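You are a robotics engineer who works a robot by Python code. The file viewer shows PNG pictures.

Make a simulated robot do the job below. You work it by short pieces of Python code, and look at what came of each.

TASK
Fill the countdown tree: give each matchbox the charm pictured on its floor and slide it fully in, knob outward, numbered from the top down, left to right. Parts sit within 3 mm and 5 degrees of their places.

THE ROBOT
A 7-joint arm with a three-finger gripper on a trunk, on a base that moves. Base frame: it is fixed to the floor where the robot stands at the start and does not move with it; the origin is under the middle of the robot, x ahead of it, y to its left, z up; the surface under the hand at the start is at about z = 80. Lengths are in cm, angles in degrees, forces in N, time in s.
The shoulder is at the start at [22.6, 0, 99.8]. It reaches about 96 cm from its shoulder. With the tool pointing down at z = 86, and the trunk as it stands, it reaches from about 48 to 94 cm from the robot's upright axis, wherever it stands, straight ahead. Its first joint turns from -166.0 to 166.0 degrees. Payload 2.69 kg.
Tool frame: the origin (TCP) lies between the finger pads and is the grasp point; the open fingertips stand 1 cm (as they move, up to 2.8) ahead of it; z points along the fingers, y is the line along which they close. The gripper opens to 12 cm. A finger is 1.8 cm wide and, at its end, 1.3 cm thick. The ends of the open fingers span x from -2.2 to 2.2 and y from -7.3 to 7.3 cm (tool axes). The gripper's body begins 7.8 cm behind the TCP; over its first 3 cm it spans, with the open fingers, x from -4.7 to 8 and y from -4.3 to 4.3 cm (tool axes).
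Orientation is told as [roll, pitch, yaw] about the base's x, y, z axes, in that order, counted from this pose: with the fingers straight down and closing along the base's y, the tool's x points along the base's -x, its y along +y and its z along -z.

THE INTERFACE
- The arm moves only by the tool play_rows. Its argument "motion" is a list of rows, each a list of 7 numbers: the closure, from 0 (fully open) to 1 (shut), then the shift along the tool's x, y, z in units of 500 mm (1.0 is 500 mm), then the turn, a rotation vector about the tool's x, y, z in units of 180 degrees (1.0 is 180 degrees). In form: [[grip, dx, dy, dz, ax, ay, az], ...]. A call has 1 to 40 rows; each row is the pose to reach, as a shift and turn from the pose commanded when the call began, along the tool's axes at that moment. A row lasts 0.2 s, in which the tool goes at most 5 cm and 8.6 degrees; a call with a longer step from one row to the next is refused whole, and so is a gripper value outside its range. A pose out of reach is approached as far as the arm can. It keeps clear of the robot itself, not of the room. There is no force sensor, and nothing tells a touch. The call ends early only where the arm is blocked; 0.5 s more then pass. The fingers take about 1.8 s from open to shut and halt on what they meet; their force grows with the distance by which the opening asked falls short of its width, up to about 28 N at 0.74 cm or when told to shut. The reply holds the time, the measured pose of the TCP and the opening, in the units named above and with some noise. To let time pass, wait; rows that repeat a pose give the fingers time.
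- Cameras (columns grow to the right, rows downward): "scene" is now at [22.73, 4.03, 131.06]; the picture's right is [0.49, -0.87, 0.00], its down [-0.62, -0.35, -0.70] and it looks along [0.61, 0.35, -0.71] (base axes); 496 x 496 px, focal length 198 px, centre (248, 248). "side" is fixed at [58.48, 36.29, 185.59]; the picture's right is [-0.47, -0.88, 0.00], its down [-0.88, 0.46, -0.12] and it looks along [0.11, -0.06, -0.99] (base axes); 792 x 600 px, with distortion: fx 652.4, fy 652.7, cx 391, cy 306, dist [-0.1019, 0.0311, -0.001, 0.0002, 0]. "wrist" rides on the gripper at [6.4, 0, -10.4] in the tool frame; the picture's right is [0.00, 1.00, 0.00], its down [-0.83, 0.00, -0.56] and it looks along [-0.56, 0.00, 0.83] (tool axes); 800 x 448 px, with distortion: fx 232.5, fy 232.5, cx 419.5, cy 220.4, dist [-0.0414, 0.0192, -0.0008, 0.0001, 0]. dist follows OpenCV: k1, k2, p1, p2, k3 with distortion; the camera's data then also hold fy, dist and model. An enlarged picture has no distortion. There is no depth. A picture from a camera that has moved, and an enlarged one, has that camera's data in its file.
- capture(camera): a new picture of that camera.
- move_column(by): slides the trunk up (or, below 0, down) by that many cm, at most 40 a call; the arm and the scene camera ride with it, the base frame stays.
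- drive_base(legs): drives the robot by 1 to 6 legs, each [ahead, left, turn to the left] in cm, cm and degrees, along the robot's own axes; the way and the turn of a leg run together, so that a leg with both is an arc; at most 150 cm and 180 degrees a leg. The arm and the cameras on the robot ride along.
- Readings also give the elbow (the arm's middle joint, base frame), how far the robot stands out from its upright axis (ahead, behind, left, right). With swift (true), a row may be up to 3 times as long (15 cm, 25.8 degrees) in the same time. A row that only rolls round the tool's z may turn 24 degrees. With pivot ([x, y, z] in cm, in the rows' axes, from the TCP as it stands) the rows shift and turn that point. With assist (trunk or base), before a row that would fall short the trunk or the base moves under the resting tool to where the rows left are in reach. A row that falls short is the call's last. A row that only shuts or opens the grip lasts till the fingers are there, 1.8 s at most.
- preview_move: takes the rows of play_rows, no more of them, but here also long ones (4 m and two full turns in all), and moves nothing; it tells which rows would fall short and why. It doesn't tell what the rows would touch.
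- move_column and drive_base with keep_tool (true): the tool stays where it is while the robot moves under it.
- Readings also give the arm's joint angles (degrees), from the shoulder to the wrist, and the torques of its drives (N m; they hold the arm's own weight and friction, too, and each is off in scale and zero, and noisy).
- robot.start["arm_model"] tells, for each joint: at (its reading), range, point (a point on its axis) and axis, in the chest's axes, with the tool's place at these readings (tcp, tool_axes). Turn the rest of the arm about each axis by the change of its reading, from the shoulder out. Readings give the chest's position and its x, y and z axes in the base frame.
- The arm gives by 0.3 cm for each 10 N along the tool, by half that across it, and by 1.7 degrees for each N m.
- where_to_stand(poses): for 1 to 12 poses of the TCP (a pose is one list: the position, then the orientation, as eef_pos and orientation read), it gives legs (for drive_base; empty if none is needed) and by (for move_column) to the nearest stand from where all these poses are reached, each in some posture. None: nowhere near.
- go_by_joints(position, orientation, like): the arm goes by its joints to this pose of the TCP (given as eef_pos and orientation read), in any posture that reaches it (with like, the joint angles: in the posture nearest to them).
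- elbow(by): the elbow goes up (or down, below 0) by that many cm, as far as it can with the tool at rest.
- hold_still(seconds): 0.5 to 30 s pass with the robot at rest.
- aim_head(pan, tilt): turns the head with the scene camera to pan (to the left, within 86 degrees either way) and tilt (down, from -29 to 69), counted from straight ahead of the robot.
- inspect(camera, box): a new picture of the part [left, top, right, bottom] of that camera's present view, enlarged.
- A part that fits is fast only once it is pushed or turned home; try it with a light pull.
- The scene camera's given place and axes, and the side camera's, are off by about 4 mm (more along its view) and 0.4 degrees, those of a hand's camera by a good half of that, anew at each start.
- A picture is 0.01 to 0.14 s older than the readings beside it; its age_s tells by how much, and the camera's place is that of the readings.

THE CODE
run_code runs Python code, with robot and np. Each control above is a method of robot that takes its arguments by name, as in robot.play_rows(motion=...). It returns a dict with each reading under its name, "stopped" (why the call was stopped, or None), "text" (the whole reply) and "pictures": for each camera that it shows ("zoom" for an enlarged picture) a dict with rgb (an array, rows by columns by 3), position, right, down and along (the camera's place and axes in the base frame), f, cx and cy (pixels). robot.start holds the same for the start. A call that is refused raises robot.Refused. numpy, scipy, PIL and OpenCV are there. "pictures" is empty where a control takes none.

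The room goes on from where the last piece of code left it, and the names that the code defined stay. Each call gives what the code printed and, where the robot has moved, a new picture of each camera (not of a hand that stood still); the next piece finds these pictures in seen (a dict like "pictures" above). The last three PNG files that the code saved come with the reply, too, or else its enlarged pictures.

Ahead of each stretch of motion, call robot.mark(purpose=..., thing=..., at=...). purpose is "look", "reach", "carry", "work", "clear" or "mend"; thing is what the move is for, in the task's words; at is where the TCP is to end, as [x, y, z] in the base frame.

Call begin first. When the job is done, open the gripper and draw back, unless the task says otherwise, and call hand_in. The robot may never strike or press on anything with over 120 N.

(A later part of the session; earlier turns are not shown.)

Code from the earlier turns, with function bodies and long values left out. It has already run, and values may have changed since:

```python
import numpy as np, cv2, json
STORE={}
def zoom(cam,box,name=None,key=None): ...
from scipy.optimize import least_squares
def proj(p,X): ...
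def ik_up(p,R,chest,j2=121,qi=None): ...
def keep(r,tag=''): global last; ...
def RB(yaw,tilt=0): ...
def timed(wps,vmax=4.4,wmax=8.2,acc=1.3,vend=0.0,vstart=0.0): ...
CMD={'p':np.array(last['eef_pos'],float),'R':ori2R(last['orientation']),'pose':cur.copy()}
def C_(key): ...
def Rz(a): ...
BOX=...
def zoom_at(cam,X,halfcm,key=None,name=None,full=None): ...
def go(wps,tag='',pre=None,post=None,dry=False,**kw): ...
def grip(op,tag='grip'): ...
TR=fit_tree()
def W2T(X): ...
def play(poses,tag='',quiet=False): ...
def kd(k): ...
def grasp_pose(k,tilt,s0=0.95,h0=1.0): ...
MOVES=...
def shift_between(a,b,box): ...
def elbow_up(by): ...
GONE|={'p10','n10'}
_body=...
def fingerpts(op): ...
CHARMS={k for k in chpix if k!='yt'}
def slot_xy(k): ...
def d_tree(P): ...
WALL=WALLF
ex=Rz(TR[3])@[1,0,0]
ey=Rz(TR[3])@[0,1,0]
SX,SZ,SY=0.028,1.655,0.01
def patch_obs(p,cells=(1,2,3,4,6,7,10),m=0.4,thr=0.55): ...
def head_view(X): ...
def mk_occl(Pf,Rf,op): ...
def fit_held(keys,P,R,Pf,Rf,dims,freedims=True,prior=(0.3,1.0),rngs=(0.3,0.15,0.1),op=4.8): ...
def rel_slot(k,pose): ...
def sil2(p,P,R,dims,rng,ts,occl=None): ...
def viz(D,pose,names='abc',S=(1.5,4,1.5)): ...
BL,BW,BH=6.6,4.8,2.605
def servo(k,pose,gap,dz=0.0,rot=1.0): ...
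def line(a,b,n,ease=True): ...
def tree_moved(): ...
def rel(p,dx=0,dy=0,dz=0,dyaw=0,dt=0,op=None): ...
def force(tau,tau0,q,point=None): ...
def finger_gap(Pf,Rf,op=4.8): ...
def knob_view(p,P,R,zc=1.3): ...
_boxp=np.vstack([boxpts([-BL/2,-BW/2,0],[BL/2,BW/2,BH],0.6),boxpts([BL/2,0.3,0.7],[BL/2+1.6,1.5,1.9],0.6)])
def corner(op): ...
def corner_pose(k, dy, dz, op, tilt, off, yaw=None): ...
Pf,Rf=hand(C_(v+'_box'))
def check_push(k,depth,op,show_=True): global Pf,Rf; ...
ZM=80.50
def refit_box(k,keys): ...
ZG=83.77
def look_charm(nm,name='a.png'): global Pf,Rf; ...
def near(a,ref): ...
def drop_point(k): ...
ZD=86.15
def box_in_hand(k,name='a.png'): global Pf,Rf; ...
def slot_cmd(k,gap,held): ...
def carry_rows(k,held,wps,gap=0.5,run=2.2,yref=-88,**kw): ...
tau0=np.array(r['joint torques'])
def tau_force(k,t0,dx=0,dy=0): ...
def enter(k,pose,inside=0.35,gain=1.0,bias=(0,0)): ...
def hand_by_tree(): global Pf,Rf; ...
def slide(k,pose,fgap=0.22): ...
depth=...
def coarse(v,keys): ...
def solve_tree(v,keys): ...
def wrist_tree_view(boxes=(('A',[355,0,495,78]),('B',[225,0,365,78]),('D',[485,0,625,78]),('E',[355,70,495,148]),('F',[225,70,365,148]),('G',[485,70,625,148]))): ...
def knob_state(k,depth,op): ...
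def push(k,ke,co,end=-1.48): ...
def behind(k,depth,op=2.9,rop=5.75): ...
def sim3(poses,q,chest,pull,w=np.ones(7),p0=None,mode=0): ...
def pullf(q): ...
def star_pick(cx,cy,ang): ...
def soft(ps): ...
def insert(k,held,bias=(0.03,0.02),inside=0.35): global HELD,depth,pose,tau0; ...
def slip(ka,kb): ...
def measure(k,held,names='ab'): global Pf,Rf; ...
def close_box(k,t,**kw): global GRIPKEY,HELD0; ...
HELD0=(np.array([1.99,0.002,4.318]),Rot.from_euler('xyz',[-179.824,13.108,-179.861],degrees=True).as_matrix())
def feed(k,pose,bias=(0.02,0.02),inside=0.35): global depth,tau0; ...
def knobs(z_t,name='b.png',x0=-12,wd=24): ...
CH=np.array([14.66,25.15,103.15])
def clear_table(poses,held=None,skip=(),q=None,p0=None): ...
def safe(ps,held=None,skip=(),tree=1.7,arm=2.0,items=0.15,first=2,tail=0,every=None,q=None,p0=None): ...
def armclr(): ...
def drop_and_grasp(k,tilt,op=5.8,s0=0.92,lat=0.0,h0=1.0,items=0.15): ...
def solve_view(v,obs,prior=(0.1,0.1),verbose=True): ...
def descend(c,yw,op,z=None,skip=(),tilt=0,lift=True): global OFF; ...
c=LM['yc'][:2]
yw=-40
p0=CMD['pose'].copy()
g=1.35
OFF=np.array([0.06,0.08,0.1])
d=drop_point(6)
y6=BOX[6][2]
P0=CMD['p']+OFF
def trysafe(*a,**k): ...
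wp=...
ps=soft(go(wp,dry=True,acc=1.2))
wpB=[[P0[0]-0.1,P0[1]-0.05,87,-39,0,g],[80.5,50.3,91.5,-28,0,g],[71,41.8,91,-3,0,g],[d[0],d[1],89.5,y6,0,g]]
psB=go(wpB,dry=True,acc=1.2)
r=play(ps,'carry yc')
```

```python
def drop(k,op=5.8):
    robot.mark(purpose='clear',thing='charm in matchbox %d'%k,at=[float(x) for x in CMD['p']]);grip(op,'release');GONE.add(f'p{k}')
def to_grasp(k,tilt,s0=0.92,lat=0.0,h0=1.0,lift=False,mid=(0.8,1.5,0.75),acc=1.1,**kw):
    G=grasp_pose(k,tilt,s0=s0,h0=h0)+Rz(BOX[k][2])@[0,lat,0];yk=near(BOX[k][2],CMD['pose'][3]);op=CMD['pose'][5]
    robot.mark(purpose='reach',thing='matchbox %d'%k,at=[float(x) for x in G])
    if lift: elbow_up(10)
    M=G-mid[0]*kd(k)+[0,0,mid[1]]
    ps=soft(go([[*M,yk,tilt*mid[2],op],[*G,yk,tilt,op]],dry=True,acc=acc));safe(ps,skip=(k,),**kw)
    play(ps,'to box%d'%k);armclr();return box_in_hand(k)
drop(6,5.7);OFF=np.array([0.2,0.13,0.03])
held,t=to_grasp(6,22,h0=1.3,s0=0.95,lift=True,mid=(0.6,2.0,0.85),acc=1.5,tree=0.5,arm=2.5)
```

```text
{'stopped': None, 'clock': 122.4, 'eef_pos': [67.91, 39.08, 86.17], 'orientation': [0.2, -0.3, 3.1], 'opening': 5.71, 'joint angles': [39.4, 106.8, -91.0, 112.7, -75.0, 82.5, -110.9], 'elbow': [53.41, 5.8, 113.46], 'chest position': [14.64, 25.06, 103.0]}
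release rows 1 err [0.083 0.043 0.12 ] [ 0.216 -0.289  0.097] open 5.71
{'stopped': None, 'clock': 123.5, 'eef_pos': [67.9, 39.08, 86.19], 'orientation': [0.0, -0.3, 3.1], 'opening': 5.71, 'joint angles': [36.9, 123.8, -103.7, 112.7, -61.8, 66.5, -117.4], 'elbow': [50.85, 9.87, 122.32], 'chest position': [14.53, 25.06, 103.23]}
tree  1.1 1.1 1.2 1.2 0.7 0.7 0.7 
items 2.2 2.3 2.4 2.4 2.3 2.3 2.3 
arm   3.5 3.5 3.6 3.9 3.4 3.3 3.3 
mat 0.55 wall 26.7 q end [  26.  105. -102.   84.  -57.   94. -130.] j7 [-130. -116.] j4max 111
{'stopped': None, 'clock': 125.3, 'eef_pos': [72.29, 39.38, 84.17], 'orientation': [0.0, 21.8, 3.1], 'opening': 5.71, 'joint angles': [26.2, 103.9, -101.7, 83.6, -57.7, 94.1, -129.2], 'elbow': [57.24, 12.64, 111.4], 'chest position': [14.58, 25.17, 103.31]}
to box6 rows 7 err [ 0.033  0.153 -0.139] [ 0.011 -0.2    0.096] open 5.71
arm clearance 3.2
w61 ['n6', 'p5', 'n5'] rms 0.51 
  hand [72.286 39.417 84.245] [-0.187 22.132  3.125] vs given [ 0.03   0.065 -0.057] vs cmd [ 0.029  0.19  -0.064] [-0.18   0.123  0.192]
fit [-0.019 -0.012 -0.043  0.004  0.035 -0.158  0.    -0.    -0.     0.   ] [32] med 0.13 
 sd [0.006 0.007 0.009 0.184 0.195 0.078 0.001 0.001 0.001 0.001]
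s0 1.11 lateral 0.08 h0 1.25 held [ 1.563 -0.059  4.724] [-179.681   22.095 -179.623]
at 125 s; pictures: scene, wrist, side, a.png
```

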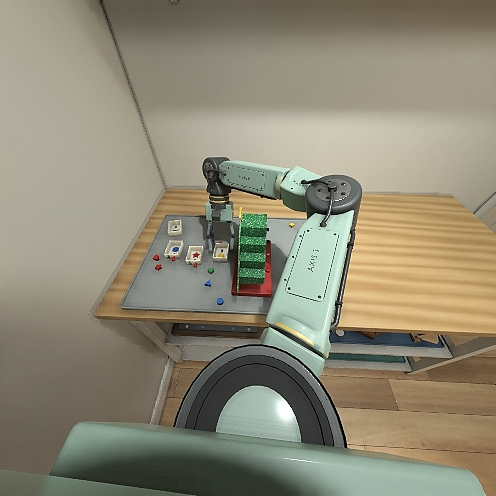

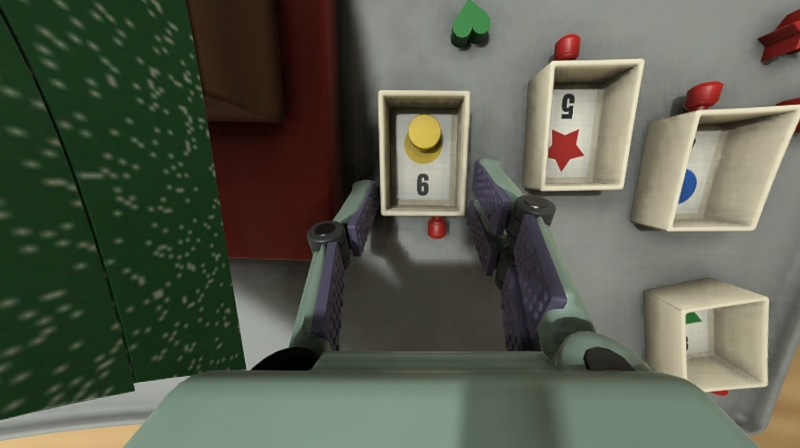

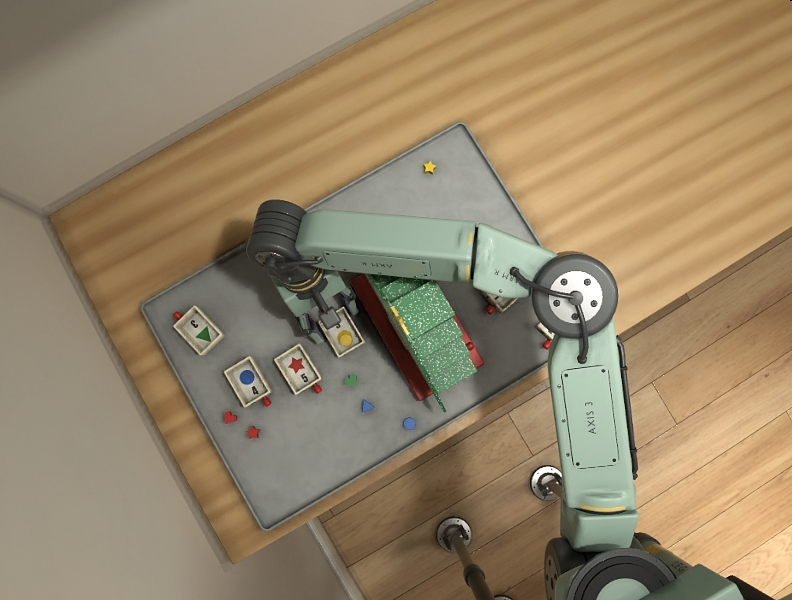

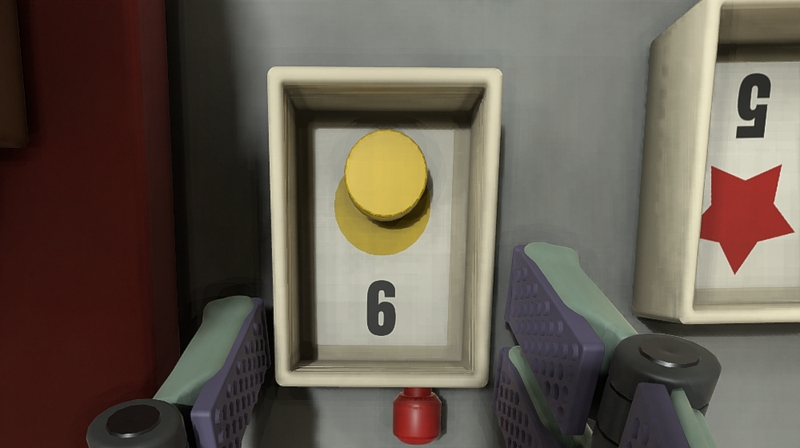

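```python
print([slot_xy(k) for k in range(1,11)])
for m in MOVES[-22:]: print(m[0],len(m[2]),np.round(m[2][-1],1))
```

```text
[(np.float64(0.0), np.float64(9.869434925564823)), (np.float64(-2.7421057443617114), np.float64(6.579623283709882)), (np.float64(2.7421057443617114), np.float64(6.579623283709882)), (np.float64(-5.484211488723423), np.float64(3.289811641854941)), (np.float64(0.0), np.float64(3.289811641854941)), (np.float64(5.484211488723423), np.float64(3.289811641854941)), (np.float64(-8.226317233085133), np.float64(0.0)), (np.float64(-2.7421057443617114), np.float64(0.0)), (np.float64(2.7421057443617114), np.float64(0.0)), (np.float64(8.226317233085133), np.float64(0.0))]
carry box8 13 [ 62.4  17.6  91.7 -87.8  13.    4.5]
enter8 6 [ 62.4  18.4  91.8 -87.9  13.    4.5]
slide8 5 [ 62.4  21.3  91.7 -87.9  13.    4.5]
behind8 8 [ 61.3  16.   90.8 -87.9  13.    2.9]
push8 8 [ 61.3  20.   91.1 -87.9  13.    2.9]
to bh 20 [  54.8   17.    83.7 -200.2    0.     2.7]
grip 1 [  54.8   17.    83.7 -200.2    0.     1.4]
carry bh 19 [  56.2   58.5   86.1 -204.6    0.     1.4]
release 1 [  56.2   58.5   86.1 -204.6    0.     5.8]
to box7 6 [  52.5   60.3   84.1 -204.6   12.     5.8]
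grip box7 1 [  52.5   60.3   84.1 -204.6   12.     4.5]
carry box7 25 [ 56.9  17.4  91.6 -87.8  12.    4.5]
enter7 6 [ 56.9  18.3  91.6 -87.9  12.    4.5]
slide7 5 [ 56.9  21.2  91.6 -87.9  12.    4.5]
behind7 8 [ 55.8  15.8  90.9 -87.9  12.    2.9]
push7 8 [ 55.7  19.9  91.1 -87.9  12.    2.9]
hover yc 20 [ 84.5  53.9  95.9 -40.    0.    2.7]
down 6 [ 84.5  53.9  83.7 -40.    0.    2.7]
grip 1 [ 84.5  53.9  83.7 -40.    0.    1.4]
carry yc 12 [67.8 39.  86.1  3.   0.   1.4]
release 1 [67.8 39.  86.1  3.   0.   5.7]
to box6 7 [72.3 39.2 84.3  3.  22.   5.7]
at 125 s; pictures: none, as the robot has not moved
```

```python
HELD=close_box(6,t,s0=1.05,h0=1.25)
E=slot_cmd(6,0.5,HELD);print(E)
for wps in ([[73.2,39.2,89,3,22],[77.5,38,97,-15,22],[80,28,101,-50,22],[76,15.5,98,-82,22]],
            [[73.2,39.2,89,3,22],[78.5,37.5,95,-12,22],[82,27,98,-48,22],[77,15.5,97,-80,22]],):
    ps,E=carry_rows(6,HELD,wps);print(len(ps));trysafe(ps,HELD,tail=4,tree=2.3,skip=(6,))
```

```text
{'stopped': None, 'clock': 125.8, 'eef_pos': [72.29, 39.38, 84.17], 'orientation': [0.0, 21.8, 3.1], 'opening': 4.79, 'joint angles': [26.2, 103.9, -101.7, 83.6, -57.7, 94.1, -129.3], 'elbow': [57.93, 12.81, 111.26], 'chest position': [14.57, 25.17, 103.31]}
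grip box6 rows 1 err [ 0.033  0.153 -0.139] [ 0.011 -0.2    0.096] open 4.79
w62 ['p5', 'n5'] rms 0.48 
  hand [72.316 39.366 84.297] [-0.206 22.143  3.114] vs given [0.064 0.017 0.005] vs cmd [ 0.059  0.139 -0.013] [-0.198  0.132  0.188]
fit [-0.025 -0.006  0.012 -0.04  -0.01   0.121 -0.     0.     0.    -0.   ] [27] med 0.15 
 sd [0.006 0.008 0.01  0.195 0.197 0.104 0.001 0.001 0.001 0.001]
s0 1.07 lateral 0.00 h0 1.25 held [1.593 0.001 4.734] [-179.822   22.153 -179.928]
[ 70.642  17.529  95.037 -87.928  22.053   4.5  ]
21
tree  1.1 1.1 2.5 2.7 2.9 2.8 2.8 2.5 1.9 1.5 1.9 2.5 1.7 2.0 3.1 2.5 1.6 1.3 1.3 0.8 0.5 
items 2.8 2.9 3.7 5.6 8.1 9.9 9.9 9.9 9.9 9.9 9.9 9.9 9.9 9.9 9.9 9.3 8.9 9.0 9.0 9.1 9.1 
arm   3.5 4.3 5.9 8.5 9.9 9.9 9.9 9.9 9.9 9.9 9.9 9.9 9.9 9.9 9.9 9.9 9.9 9.9 9.9 9.9 9.9 
mat 0.29 wall 27.0 q end [ 73. 108. -84. 102. -52.  82. -63.] j7 [-130.  -63.] j4max 102
NOT SAFE
21
tree  1.1 1.1 2.4 2.5 2.4 2.0 1.9 1.2 0.8 1.1 2.5 2.5 2.1 2.7 2.8 2.4 1.6 1.3 1.3 0.8 0.5 
items 2.8 2.8 3.7 5.5 7.6 9.6 9.9 9.9 9.9 9.9 9.9 9.9 9.9 9.9 9.9 9.2 8.9 9.0 9.0 9.1 9.1 
arm   3.5 4.2 5.9 8.3 9.7 9.9 9.9 9.9 9.9 9.9 9.9 9.9 9.9 9.9 9.9 9.9 9.9 9.9 9.9 9.9 9.9 
mat 0.29 wall 26.9 q end [ 73. 108. -84. 102. -52.  82. -63.] j7 [-130.  -63.] j4max 102
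NOT SAFE
at 126 s; pictures: scene, wrist, side, a.png
```

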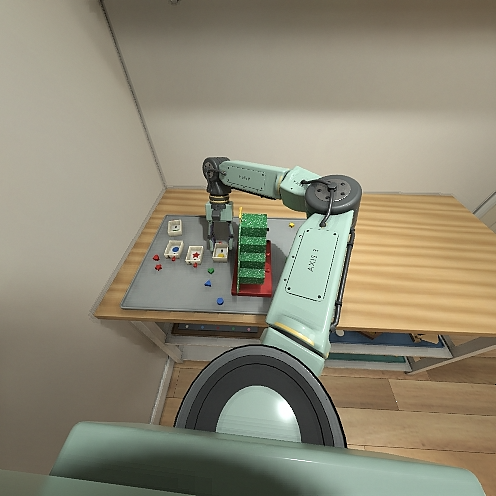

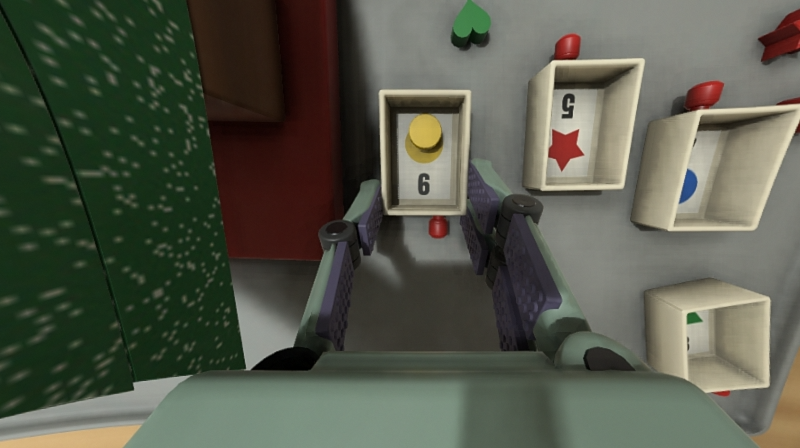

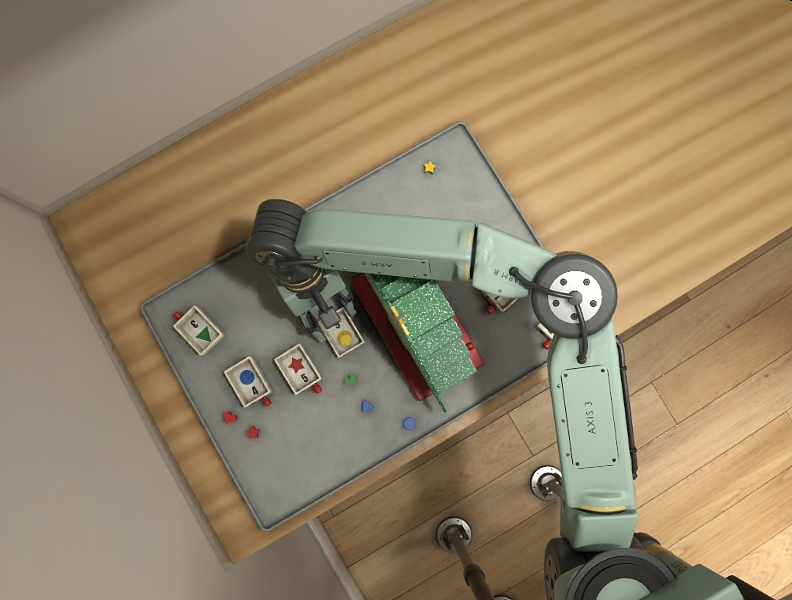

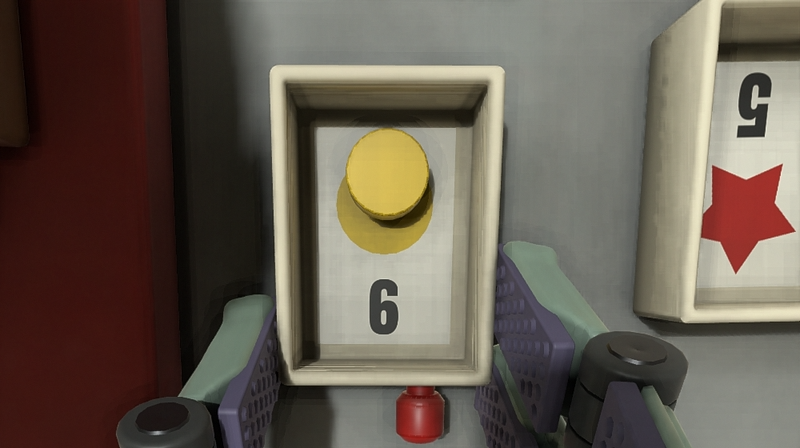

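```python
def which(p,held):
    R=RB(p[3],p[4]);out={}
    for nm,H in (('body',_body),('fing',fingerpts(max(p[5],BW))),('box',held[0]+_boxp@held[1].T)):
        W=p[:3]+OFF+H@R.T;d=d_tree(W);i=d.argmin();out[nm]=(round(float(d[i]),2),np.round(H[i],1).tolist(),np.round(W2T(W[i])[0],1).tolist())
    return out
for wps in ([[73.2,39.6,89,3,22],[78.5,38.5,98,-15,22],[81,27.5,102.5,-50,22],[76,14,99,-82,22]],
            [[73.2,39.6,89,3,22],[79,39,97,-12,22],[82.5,27,101.5,-48,22],[77,14,98.5,-80,22]],):
    ps,E=carry_rows(6,HELD,wps);print(len(ps));trysafe(ps,HELD,tail=4,tree=2.3,skip=(6,))
for p in ps[[0,1,7,8,9,12,-5,-4,-3,-2,-1]]: print(np.round(p,1),which(p,HELD))
```

```text
21
tree  1.1 1.3 2.7 3.2 3.5 3.7 4.1 3.7 3.1 3.0 3.6 4.0 3.6 4.1 4.0 2.7 1.6 1.3 1.3 0.8 0.5 
items 2.7 2.7 3.6 5.5 8.2 9.9 9.9 9.9 9.9 9.9 9.9 9.9 9.9 9.9 9.9 9.3 8.9 9.0 9.0 9.1 9.1 
arm   3.5 4.3 6.0 8.6 9.9 9.9 9.9 9.9 9.9 9.9 9.9 9.9 9.9 9.9 9.9 9.9 9.9 9.9 9.9 9.9 9.9 
mat 0.30 wall 26.7 q end [ 73. 108. -84. 102. -52.  82. -63.] j7 [-130.  -63.] j4max 102
NOT SAFE
21
tree  1.1 1.3 2.7 3.3 3.7 4.1 4.7 3.6 3.1 3.3 4.4 3.9 3.8 4.4 3.7 2.6 1.6 1.3 1.3 0.8 0.5 
items 2.7 2.7 3.6 5.4 8.0 9.9 9.9 9.9 9.9 9.9 9.9 9.9 9.9 9.9 9.9 9.3 8.9 9.0 9.0 9.1 9.1 
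arm   3.5 4.2 6.0 8.5 9.4 9.7 9.9 9.9 9.9 9.9 9.9 9.9 9.9 9.9 9.9 9.9 9.9 9.9 9.9 9.9 9.9 
mat 0.30 wall 26.7 q end [ 73. 108. -84. 102. -52.  82. -63.] j7 [-130.  -63.] j4max 102
NOT SAFE
[72.3 39.3 84.9  3.  22.   4.5] {'body': (3.24, [2.8, -4.3, -7.6], [8.3, 10.3, 5.3]), 'fing': (1.15, [0.9, -3.7, 2.7], [6.2, 10.8, -5.0]), 'box': (2.35, [5.2, -2.4, 4.5], [1.5, 12.1, -5.0])}
[72.5 39.4 86.5  3.  22.   4.5] {'body': (3.35, [2.8, -4.3, -7.6], [8.5, 10.4, 6.9]), 'fing': (1.66, [-0.9, -3.7, 2.7], [8.1, 11.0, -4.1]), 'box': (2.47, [4.7, -2.4, 6.0], [1.7, 12.2, -5.0])}
[ 81.5  33.4 100.4 -31.9  22.    4.5] {'body': (12.28, [9.4, -1.8, -9.1], [11.6, 9.8, 24.8]), 'fing': (5.48, [0.9, -3.7, 2.7], [13.4, 6.3, 10.6]), 'box': (3.55, [4.1, -2.4, 5.8], [10.7, 9.7, 9.0])}
[ 82.1  30.  101.2 -40.   22.    4.5] {'body': (13.03, [9.4, -1.8, -9.1], [12.4, 7.2, 25.5]), 'fing': (6.8, [0.9, -3.7, 2.7], [13.7, 3.5, 11.3]), 'box': (3.11, [4.7, -2.4, 6.0], [11.0, 7.6, 9.7])}
[ 82.3  26.8 101.5 -48.2  22.    4.5] {'body': (13.68, [9.4, -1.8, -9.1], [12.8, 4.7, 25.8]), 'fing': (7.35, [0.9, -3.7, 2.7], [13.6, 0.8, 11.6]), 'box': (3.84, [4.7, -2.4, 6.0], [11.6, 5.3, 10.0])}
[ 79.   15.6  99.7 -72.5  22.    4.5] {'body': (14.33, [9.4, -1.8, -9.1], [10.8, -4.7, 24.0]), 'fing': (9.27, [0.9, -2.8, 2.7], [10.8, -8.3, 9.8]), 'box': (4.36, [4.7, -2.4, 6.0], [9.9, -3.7, 8.2])}
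[ 70.7  15.3  95.  -87.9  22.1   4.5] {'body': (7.46, [9.4, -1.8, -9.1], [3.8, -4.0, 19.3]), 'fing': (5.55, [2.2, 3.7, 2.7], [9.4, -6.2, 5.7]), 'box': (1.61, [4.7, -2.4, 6.0], [3.2, -2.7, 3.6])}
[ 70.7  16.1  95.  -87.9  22.1   4.5] {'body': (7.06, [9.4, -1.8, -9.1], [3.8, -3.2, 19.3]), 'fing': (4.95, [2.2, 3.7, 2.7], [9.4, -5.4, 5.7]), 'box': (1.34, [4.7, -2.4, 6.0], [3.2, -2.0, 3.6])}
[ 70.7  16.7  95.  -87.9  22.1   4.5] {'body': (6.8, [9.4, -1.8, -9.1], [3.8, -2.6, 19.3]), 'fing': (4.52, [2.2, 3.7, 2.7], [9.4, -4.8, 5.7]), 'box': (1.32, [5.6, 2.4, 3.6], [8.0, -1.3, 6.2])}
[ 70.7  17.2  95.  -87.9  22.1   4.5] {'body': (6.63, [9.4, -1.8, -9.1], [3.8, -2.1, 19.3]), 'fing': (4.22, [2.2, 3.7, 2.7], [9.4, -4.3, 5.7]), 'box': (0.84, [5.6, 2.4, 3.6], [8.0, -0.8, 6.2])}
[ 70.6  17.5  95.  -87.9  22.1   4.5] {'body': (6.51, [8.6, -1.8, -9.1], [3.8, -2.6, 19.0]), 'fing': (4.02, [2.2, 2.4, 2.7], [8.1, -4.0, 5.7]), 'box': (0.53, [5.6, 2.4, 3.6], [8.0, -0.5, 6.2])}
at 126 s; pictures: none, as the robot has not moved
```

```python
k=6
ps,E=carry_rows(6,HELD,[[73.2,39.6,89,3,22],[78.5,38.5,98,-15,22],[81,27.5,102.5,-50,22],[76,14,99,-82,22]])
safe(ps,HELD,tail=5,tree=2.3,skip=(6,))
robot.mark(purpose='carry',thing='matchbox 6',at=[float(x) for x in E[:3]])
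play(ps,'carry box6')
pose,HELD,v=measure(k,HELD0);b,a=rel_slot(k,pose)
```

```text
tree  1.1 1.3 2.7 3.2 3.5 3.7 4.1 3.7 3.1 3.0 3.6 4.0 3.6 4.1 4.0 2.7 1.6 1.3 1.3 0.8 0.5 
items 2.7 2.7 3.6 5.5 8.2 9.9 9.9 9.9 9.9 9.9 9.9 9.9 9.9 9.9 9.9 9.3 8.9 9.0 9.0 9.1 9.1 
arm   3.5 4.3 6.0 8.6 9.9 9.9 9.9 9.9 9.9 9.9 9.9 9.9 9.9 9.9 9.9 9.9 9.9 9.9 9.9 9.9 9.9 
mat 0.30 wall 26.7 q end [ 73. 108. -84. 102. -52.  82. -63.] j7 [-130.  -63.] j4max 102
{'stopped': None, 'clock': 130.5, 'eef_pos': [70.72, 17.69, 95.1], 'orientation': [-0.1, 22.1, -88.0], 'opening': 4.79, 'joint angles': [72.4, 107.5, -83.7, 101.3, -52.0, 82.2, -62.7], 'elbow': [38.36, -6.38, 114.21], 'chest position': [14.64, 25.13, 103.05]}
carry box6 rows 21 err [0.078 0.161 0.063] [ 0.044  0.094 -0.035] open 4.79
w63 n 89 med res 0.16
hand vs cmd [-0.009  0.157  0.009] slip px (number, charm) [(-0.1, -0.1, 0.99), (-4.1, 0.4, 0.58)]
h64 n 34 med res 0.1
fit [ 0.007  0.002  0.003 -0.014 -0.019  0.013 -0.     0.    -0.     0.   ] [25, 18] med 0.3 
 sd [0.006 0.007 0.008 0.176 0.17  0.098 0.001 0.001 0.001 0.001]
head edge residuals [ 0.01 -0.   -0.01 -0.01  0.    0.    0.02  0.   -0.    0.02 -0.01 -0.01 -0.01  0.    0.    0.01 -0.01 -0.01]
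back centre [-0.1   -0.509 -0.038] front centre [-0.072 -7.109 -0.057] angles (pitch up, roll, yaw) [0.169 0.162 0.247]
at 130 s; pictures: scene, wrist, side, a.png, b.png
```

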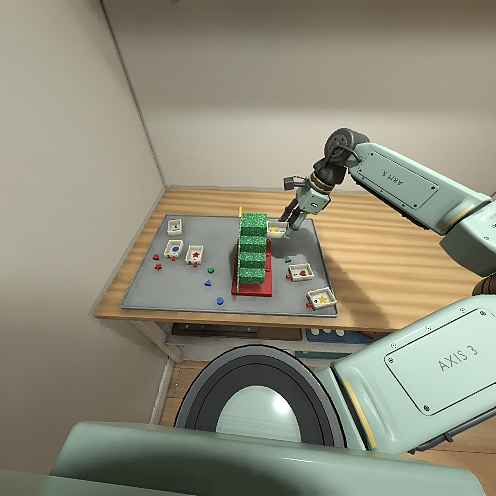

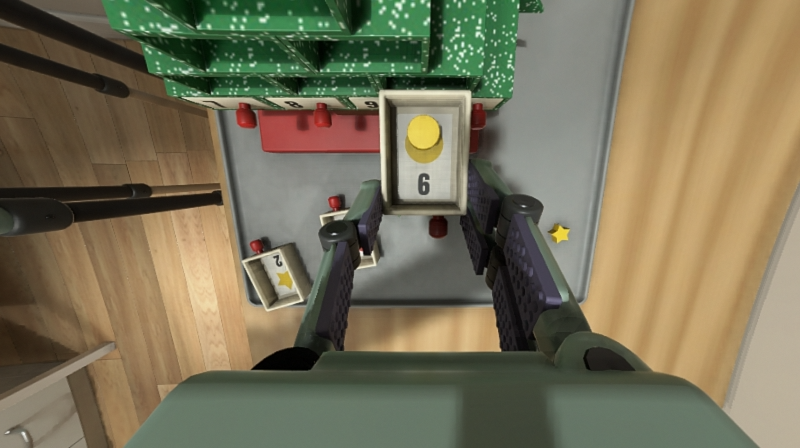

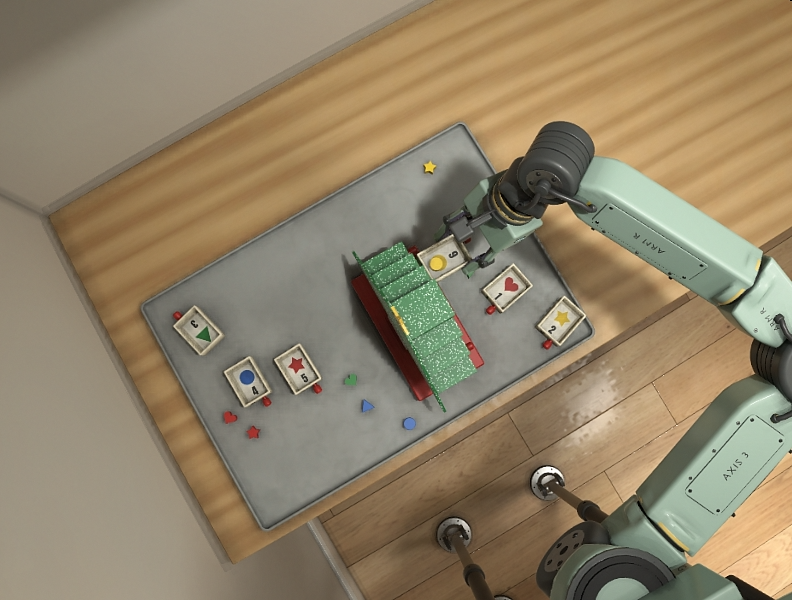

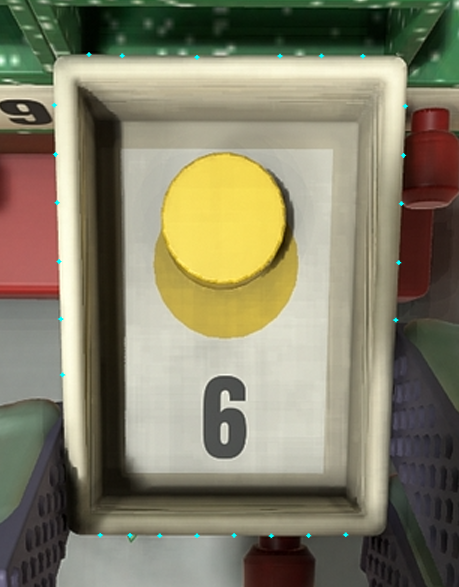

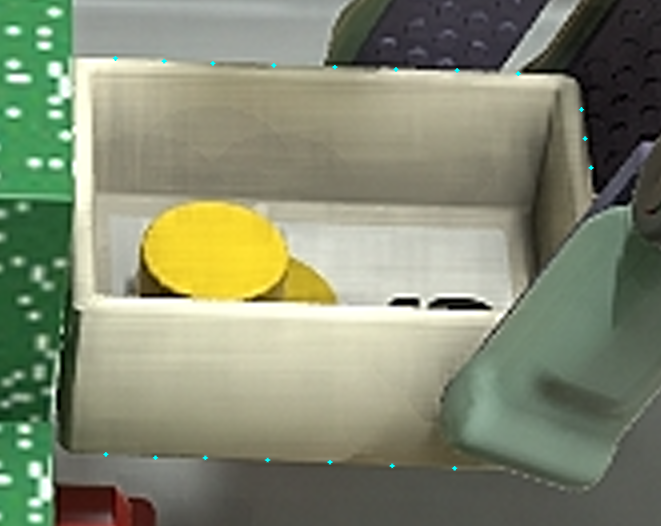

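```python
feed(6,pose,bias=(0.017,-0.025))
print(CMD['pose'])
for tl in (22,17,12):
    yk=-(BL-depth)-1.57;pb=corner_pose(6,yk-0.55,-0.62,2.9,tl,np.array([0.03,0.17,0.08]),CMD['pose'][3]);pe=corner_pose(6,-1.52,-0.35,2.9,tl,np.array([0.03,0.17,0.08]),CMD['pose'][3])
    print(tl,pb,pe);trysafe([pb,pe],first=0,p0=pb)
```

```text
back centre [-0.1   -0.509 -0.038] front centre [-0.072 -7.109 -0.057] angles (pitch up, roll, yaw) [0.169 0.162 0.247]
back centre [-0.1   -0.509 -0.038] front centre [-0.072 -7.109 -0.057] angles (pitch up, roll, yaw) [0.169 0.162 0.247]
{'stopped': None, 'clock': 131.9, 'eef_pos': [70.93, 18.34, 95.04], 'orientation': [-0.3, 21.9, -87.9], 'opening': 4.79, 'joint angles': [71.4, 107.7, -83.9, 101.4, -52.2, 81.9, -61.8], 'elbow': [38.91, -6.07, 114.43], 'chest position': [14.62, 25.1, 103.07]}
enter6 rows 6 err [ 0.213 -0.055 -0.02 ] [-0.078  0.276  0.264] open 4.79
force [-2.4 -4.9  0.4]
w65 n 95 med res 0.14
hand vs cmd [ 0.074 -0.09   0.008] slip px (number, charm) [(-0.1, 0.1, 0.99), (-4.2, 0.4, 0.57)]
h66 n 34 med res 0.12
fit [ 0.004 -0.001  0.007 -0.028  0.018  0.035  0.     0.     0.    -0.   ] [19, 14] med 0.22 
 sd [0.007 0.008 0.01  0.187 0.175 0.103 0.001 0.001 0.001 0.001]
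head edge residuals [ 0.   -0.02 -0.    0.01 -0.    0.02 -0.   -0.01  0.    0.01  0.   -0.02 -0.02 -0.01]
back centre [ 0.067  0.092 -0.044] front centre [ 0.096 -6.507 -0.034] angles (pitch up, roll, yaw) [-0.093  0.358  0.25 ]
Traceback (most recent call last):
  File "code90", line 1, in <module>
    feed(6,pose,bias=(0.017,-0.025))
    ~~~~^^^^^^^^^^^^^^^^^^^^^^^^^^^^
  File "code72", line 8, in feed
    assert b[1]>inside-0.13 and abs(F[1])<2
           ^^^^^^^^^^^^^^^^^^^^^^^^^^^^^^^^
AssertionError
at 132 s; pictures: scene, wrist, side, a.png, b.png
```

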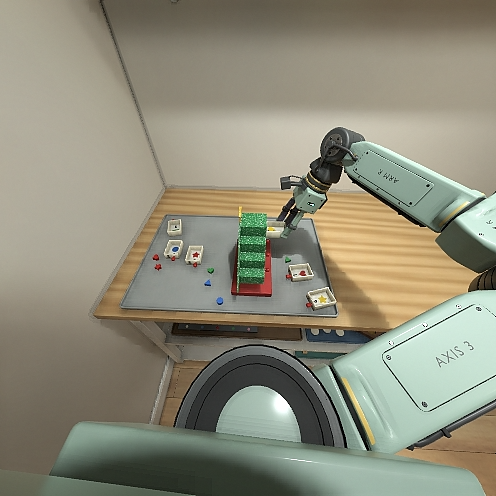

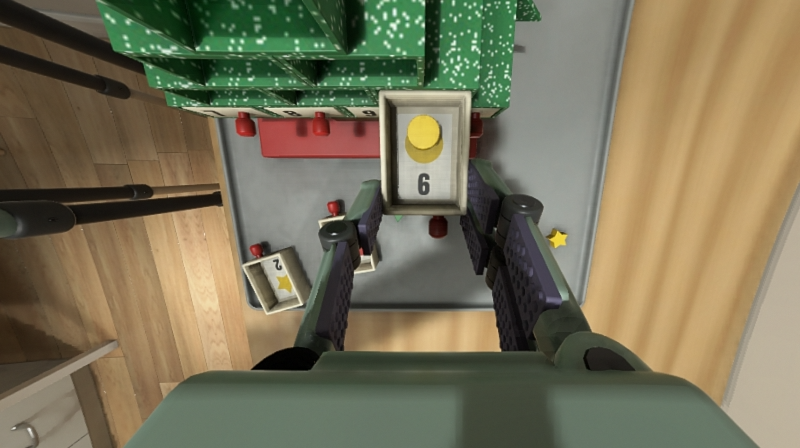

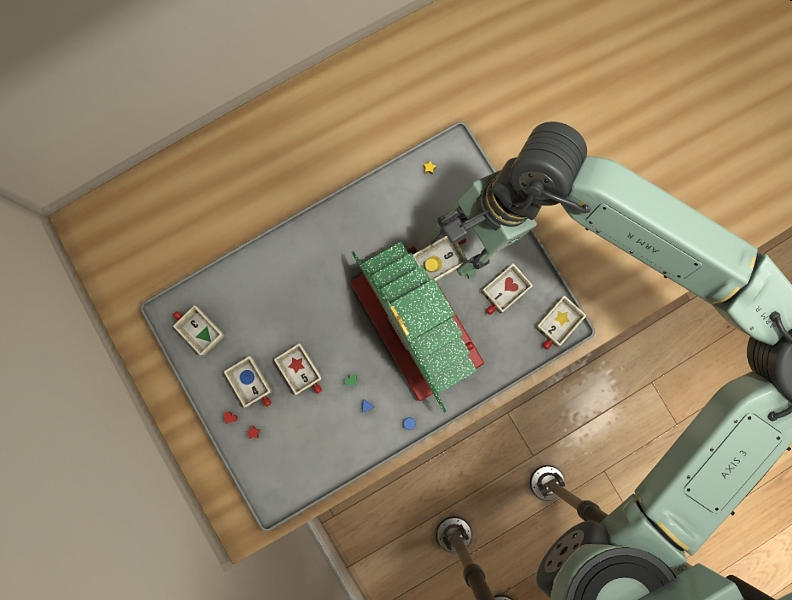

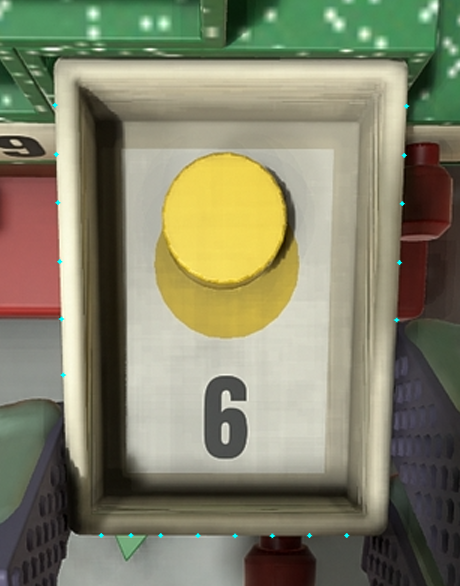

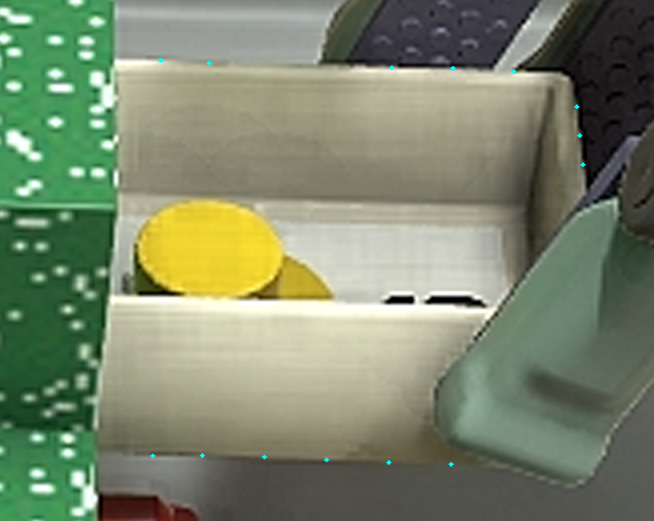

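```python
tree_moved()
print(SX,SY,SZ,WALL)
for m in MOVES[-2:]: print(m[0],np.round(m[1],3),np.round(m[2][-6:],3))
zoom('wrist',[355,60,495,138],'a.png');
```

```text
tree shift px (near, top, far; 1 px = 0.023 cm) [([-0.9, -0.4], 0.98), ([-2.4, 0.4], 0.98), ([-3.4, 1.3], 0.99)]
0.028 0.01 1.655 0.29491410722145145
carry box6 [72.257 39.227 84.309  3.004 22.     4.5  ] [[ 71.073  14.175  95.369 -87.677  22.049   4.5  ]
 [ 70.713  15.33   95.037 -87.928  22.053   4.5  ]
 [ 70.688  16.122  95.037 -87.928  22.053   4.5  ]
 [ 70.668  16.737  95.037 -87.928  22.053   4.5  ]
 [ 70.652  17.221  95.037 -87.928  22.053   4.5  ]
 [ 70.642  17.529  95.037 -87.928  22.053   4.5  ]]
enter6 [ 70.642  17.529  95.037 -87.928  22.053   4.5  ] [[ 70.695  17.643  95.05  -87.996  22.006   4.5  ]
 [ 70.73   17.813  95.059 -88.045  21.972   4.5  ]
 [ 70.73   17.992  95.06  -88.051  21.968   4.5  ]
 [ 70.722  18.219  95.06  -88.051  21.968   4.5  ]
 [ 70.718  18.342  95.06  -88.051  21.968   4.5  ]
 [ 70.717  18.395  95.06  -88.051  21.968   4.5  ]]
at 132 s; pictures: a.png
```

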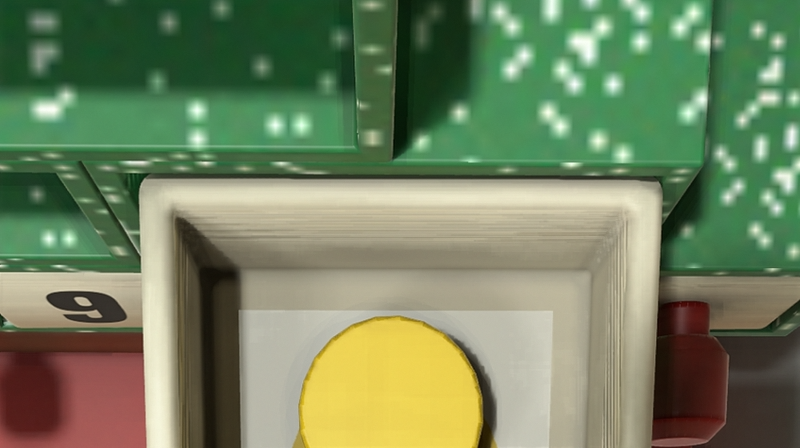

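```python
p0=CMD['pose'].copy()
robot.mark(purpose='mend',thing='matchbox 6 into its slot',at=[float(x) for x in p0[:3]-0.07*ex])
play([rel(p0,-0.04,-0.15,0.015),rel(p0,-0.07,-0.15,0.025),rel(p0,-0.07,0.0,0.025)],'ease6')
F=tau_force(6,tau0)
pose,H2,v=measure(6,HELD0);b,a=rel_slot(6,pose);tree_moved()
```

```text
{'stopped': None, 'clock': 132.9, 'eef_pos': [70.79, 18.41, 95.11], 'orientation': [-0.1, 22.0, -88.0], 'opening': 4.79, 'joint angles': [71.6, 107.6, -83.7, 101.5, -52.1, 81.8, -61.9], 'elbow': [38.79, -6.05, 114.49], 'chest position': [14.64, 25.13, 103.07]}
ease6 rows 3 err [0.143 0.018 0.025] [0.029 0.094 0.089] open 4.79
force [-0.8  0.   0.1]
w67 n 97 med res 0.14
hand vs cmd [ 0.041 -0.066  0.075] slip px (number, charm) [(-0.1, 0.3, 0.98), (-4.4, 1.1, 0.57)]
h68 n 34 med res 0.18
fit [ 0.002 -0.003 -0.022 -0.019 -0.138  0.053  0.     0.     0.    -0.   ] [19, 15] med 0.16 
 sd [0.01  0.008 0.011 0.186 0.282 0.101 0.001 0.001 0.001 0.001]
head edge residuals [-0.02 -0.03 -0.01 -0.02  0.    0.02  0.01  0.02  0.   -0.   -0.   -0.   -0.04 -0.04 -0.05]
back centre [-0.006  0.137  0.044] front centre [ 0.    -6.463  0.038] angles (pitch up, roll, yaw) [0.05  0.155 0.053]
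tree shift px (near, top, far; 1 px = 0.023 cm) [([-1.4, -0.8], 0.98), ([-3.6, 0.4], 0.97), ([-5.4, 1.8], 0.98)]
at 133 s; pictures: scene, wrist, side, a.png, b.png
```

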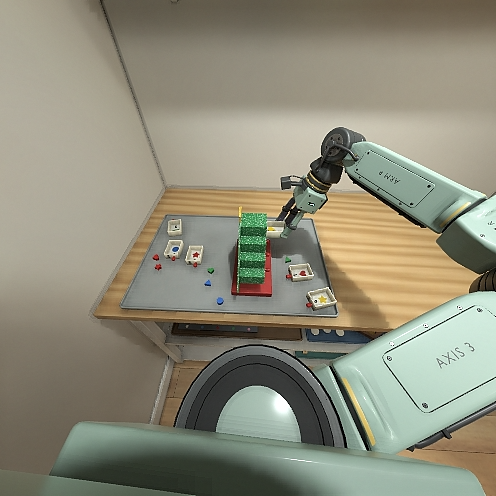

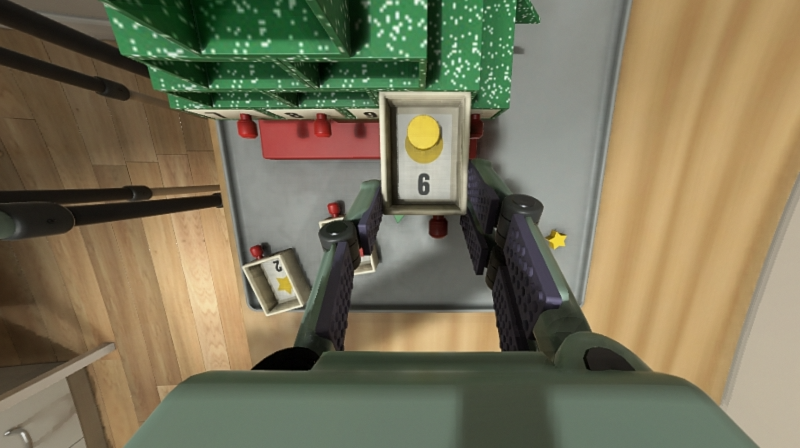

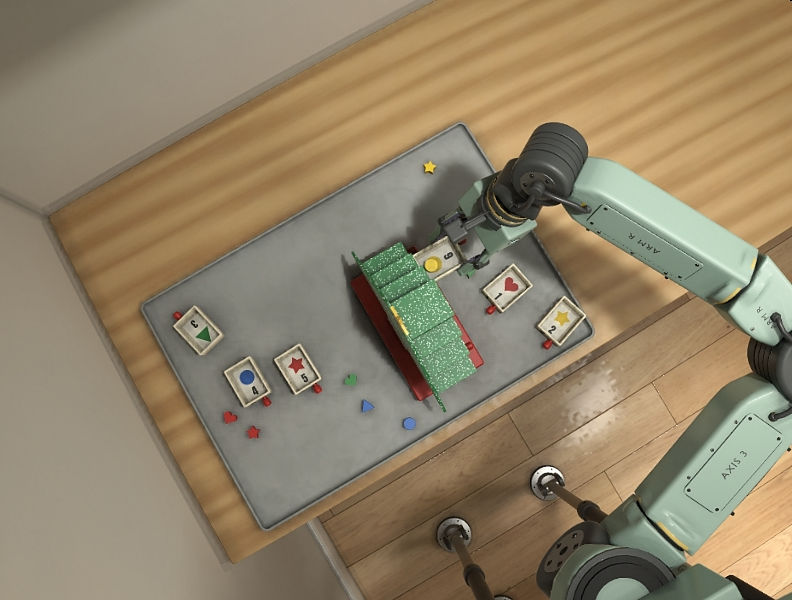

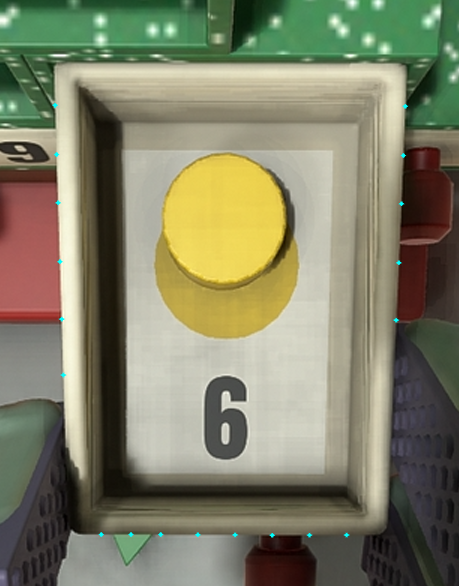

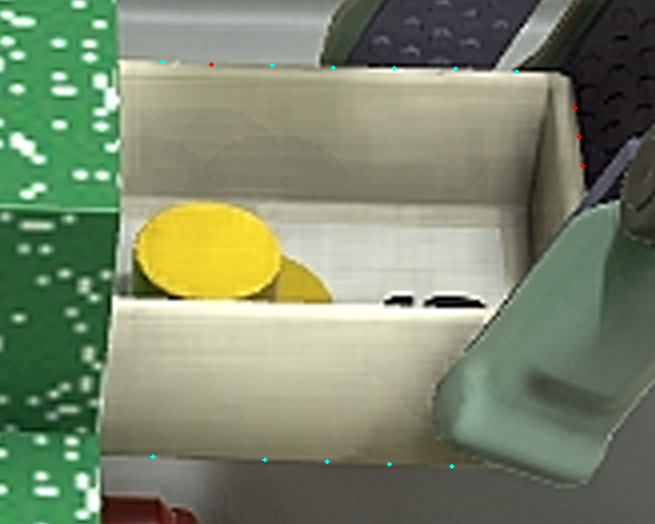

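```python
TR0=TR.copy()
def tree_fit(verbose=True):
    cur={'s_tB':zoom('side',[372,300,504,400]),'s_tA':zoom('side',[350,235,482,335])};rows=[]
    for key,b in cur.items():
        a=STORE[key];pc=C_(key)
        for k,xs in((1,(-1.4,1.4)),(2,(-1.45,)),(3,(1.45,)),(4,(-1.45,)),(6,(1.45,)),(7,(-1.45,)),(10,(1.45,))):
            for xc in xs:
                for yc in(1.3,3.2,5.1):
                    x,z=slot_xy(k);X=TR0[:3]+Rz(TR0[3])@[x+xc,yc,z+TR0[5]];uv=proj(pc,X)[0];hh,ww=a['rgb'].shape[:2];r=26
                    if not(r+26<uv[0]<ww-r-26 and r+26<uv[1]<hh-r-26): continue
                    u,v_=int(uv[0]),int(uv[1]);s,c=shift_between(a,b,(u-r,v_-r,u+r,v_+r))
                    if c<0.8: continue
                    J=np.array([(proj(pc,X+d)[0]-uv)/0.1 for d in([0.1,0,0],[0,0.1,0])]).T
                    rows.append((X,np.linalg.solve(J,s),c,k))
    X=np.array([r[0] for r in rows]);D=np.array([r[1] for r in rows]);c=X[:,:2]-TR0[:2]
    f=lambda x:(D-(x[:2]+np.radians(x[2])*np.c_[-c[:,1],c[:,0]])).ravel()/0.01
    s=least_squares(f,np.zeros(3),loss='soft_l1')
    if verbose: print('n',len(rows),'cells',sorted({r[3] for r in rows}),'tree moved (x,y,yaw)',np.round(s.x,3),'med res cm',np.round(np.median(np.abs(s.fun))*0.01,4))
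    return s.x
d=tree_fit()
def tree_set(d):
    global ex,ey
    TR[:]=TR0;TR[:2]+=d[:2];TR[3]+=d[2];ex=Rz(TR[3])[:,0].copy();ey=Rz(TR[3])[:,1].copy();print(TR)
tree_set(d)
pose,H2,v=measure(6,HELD0);b,a=rel_slot(6,pose)
print(last['eef_pos']-CMD['p'], Pf-last['eef_pos'])
```

```text
n 27 cells [1, 2, 3, 4, 6, 7, 10] tree moved (x,y,yaw) [0.052 0.079 0.342] med res cm 0.0014
[65.002 24.645 87.681  2.209  5.484  3.29   6.527]
w69 n 97 med res 0.14
hand vs cmd [0.13  0.048 0.075] slip px (number, charm) [(-0.1, 0.3, 0.98), (-4.4, 1.1, 0.57)]
h70 n 34 med res 0.06
fit [ 0.005 -0.002 -0.017  0.016 -0.225  0.033  0.     0.     0.    -0.   ] [19, 16] med 0.22 
 sd [0.012 0.008 0.01  0.184 0.371 0.099 0.001 0.001 0.001 0.001]
head edge residuals [-0.01 -0.02 -0.01 -0.01  0.01  0.03  0.01  0.01  0.03  0.   -0.01 -0.   -0.    0.01  0.01  0.01]
back centre [-0.004  0.136  0.044] front centre [-0.001 -6.464  0.048] angles (pitch up, roll, yaw) [-0.036  0.12   0.033]
[0.143 0.018 0.025] [-0.014  0.03   0.05 ]
at 133 s; pictures: a.png, b.png
```

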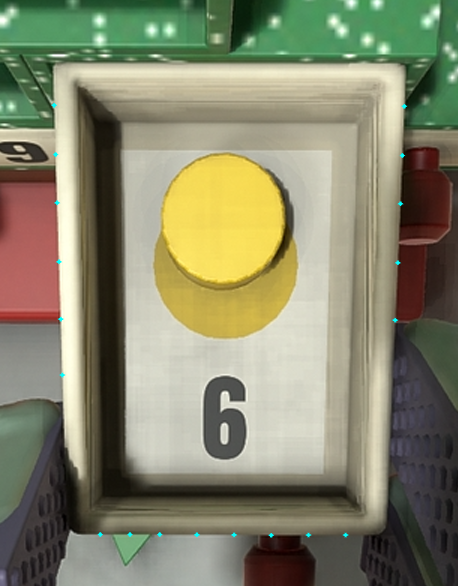

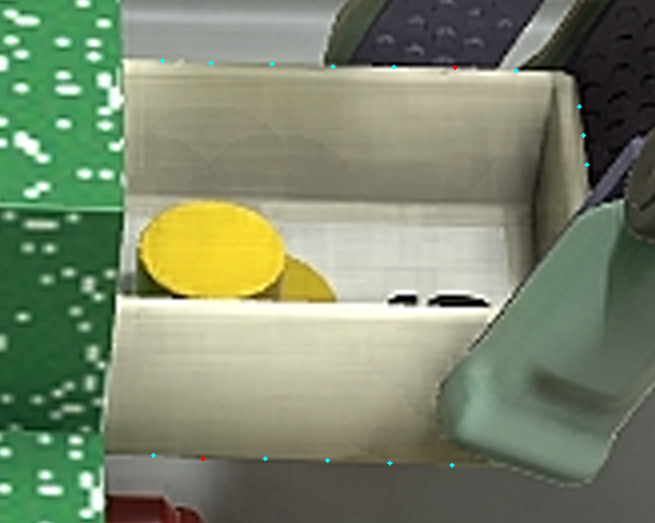

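```python
p0=CMD['pose'].copy()
robot.mark(purpose='work',thing='matchbox 6 into its slot',at=[float(x) for x in p0[:3]+2.9*ey])
play([rel(p0,0,0.12,-0.02),rel(p0,0.005,0.3,-0.03),rel(p0,0.01,0.4,-0.03)],'enter6b')
F=tau_force(6,tau0)
pose,H2,v=measure(6,HELD0);b,a=rel_slot(6,pose);d=tree_fit()
if b[1]>0.42 and abs(F[1])<2:
    depth=slide(6,pose);F=tau_force(6,tau0);print('depth',depth);d=tree_fit()
```

```text
{'stopped': None, 'clock': 133.9, 'eef_pos': [70.69, 18.83, 95.1], 'orientation': [-0.2, 22.0, -88.1], 'opening': 4.79, 'joint angles': [71.4, 107.7, -83.7, 102.0, -52.2, 81.4, -61.1], 'elbow': [39.08, -5.86, 114.34], 'chest position': [14.63, 25.13, 103.07]}
enter6b rows 3 err [0.049 0.038 0.045] [0.026 0.186 0.026] open 4.79
force [-0.8 -0.3  1. ]
w71 n 99 med res 0.13
hand vs cmd [0.132 0.113 0.076] slip px (number, charm) [(-0.1, 0.3, 0.98), (-4.6, 1.3, 0.53)]
h72 n 34 med res 0.09
fit [-0.002 -0.001 -0.01   0.012 -0.085  0.03  -0.    -0.     0.    -0.   ] [17, 12] med 0.18 
 sd [0.008 0.008 0.011 0.186 0.224 0.114 0.001 0.001 0.001 0.001]
head edge residuals [-0.01 -0.02  0.    0.02  0.01  0.03 -0.01 -0.01  0.01 -0.   -0.01  0.01]
back centre [0.03  0.602 0.025] front centre [ 0.016 -5.998  0.019] angles (pitch up, roll, yaw) [ 0.051  0.104 -0.129]
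n 27 cells [1, 2, 3, 4, 6, 7, 10] tree moved (x,y,yaw) [0.052 0.079 0.343] med res cm 0.0014
back centre [0.03  0.602 0.025] front centre [ 0.016 -5.998  0.019] angles (pitch up, roll, yaw) [ 0.051  0.104 -0.129]
{'stopped': None, 'clock': 135.2, 'eef_pos': [70.58, 21.47, 95.11], 'orientation': [0.1, 22.0, -88.0], 'opening': 4.79, 'joint angles': [69.8, 108.3, -83.5, 104.2, -52.3, 79.4, -57.6], 'elbow': [39.5, -5.68, 114.89], 'chest position': [14.66, 25.12, 103.06]}
slide6 rows 5 err [0.072 0.002 0.079] [ 0.035 -0.092  0.014] open 4.79
force [ 1.9 -1.1  0.4]
depth 3.241166861037727
n 26 cells [1, 2, 3, 4, 6, 7, 10] tree moved (x,y,yaw) [0.05 0.08 0.34] med res cm 0.0016
at 135 s; pictures: scene, wrist, side, a.png, b.png
```

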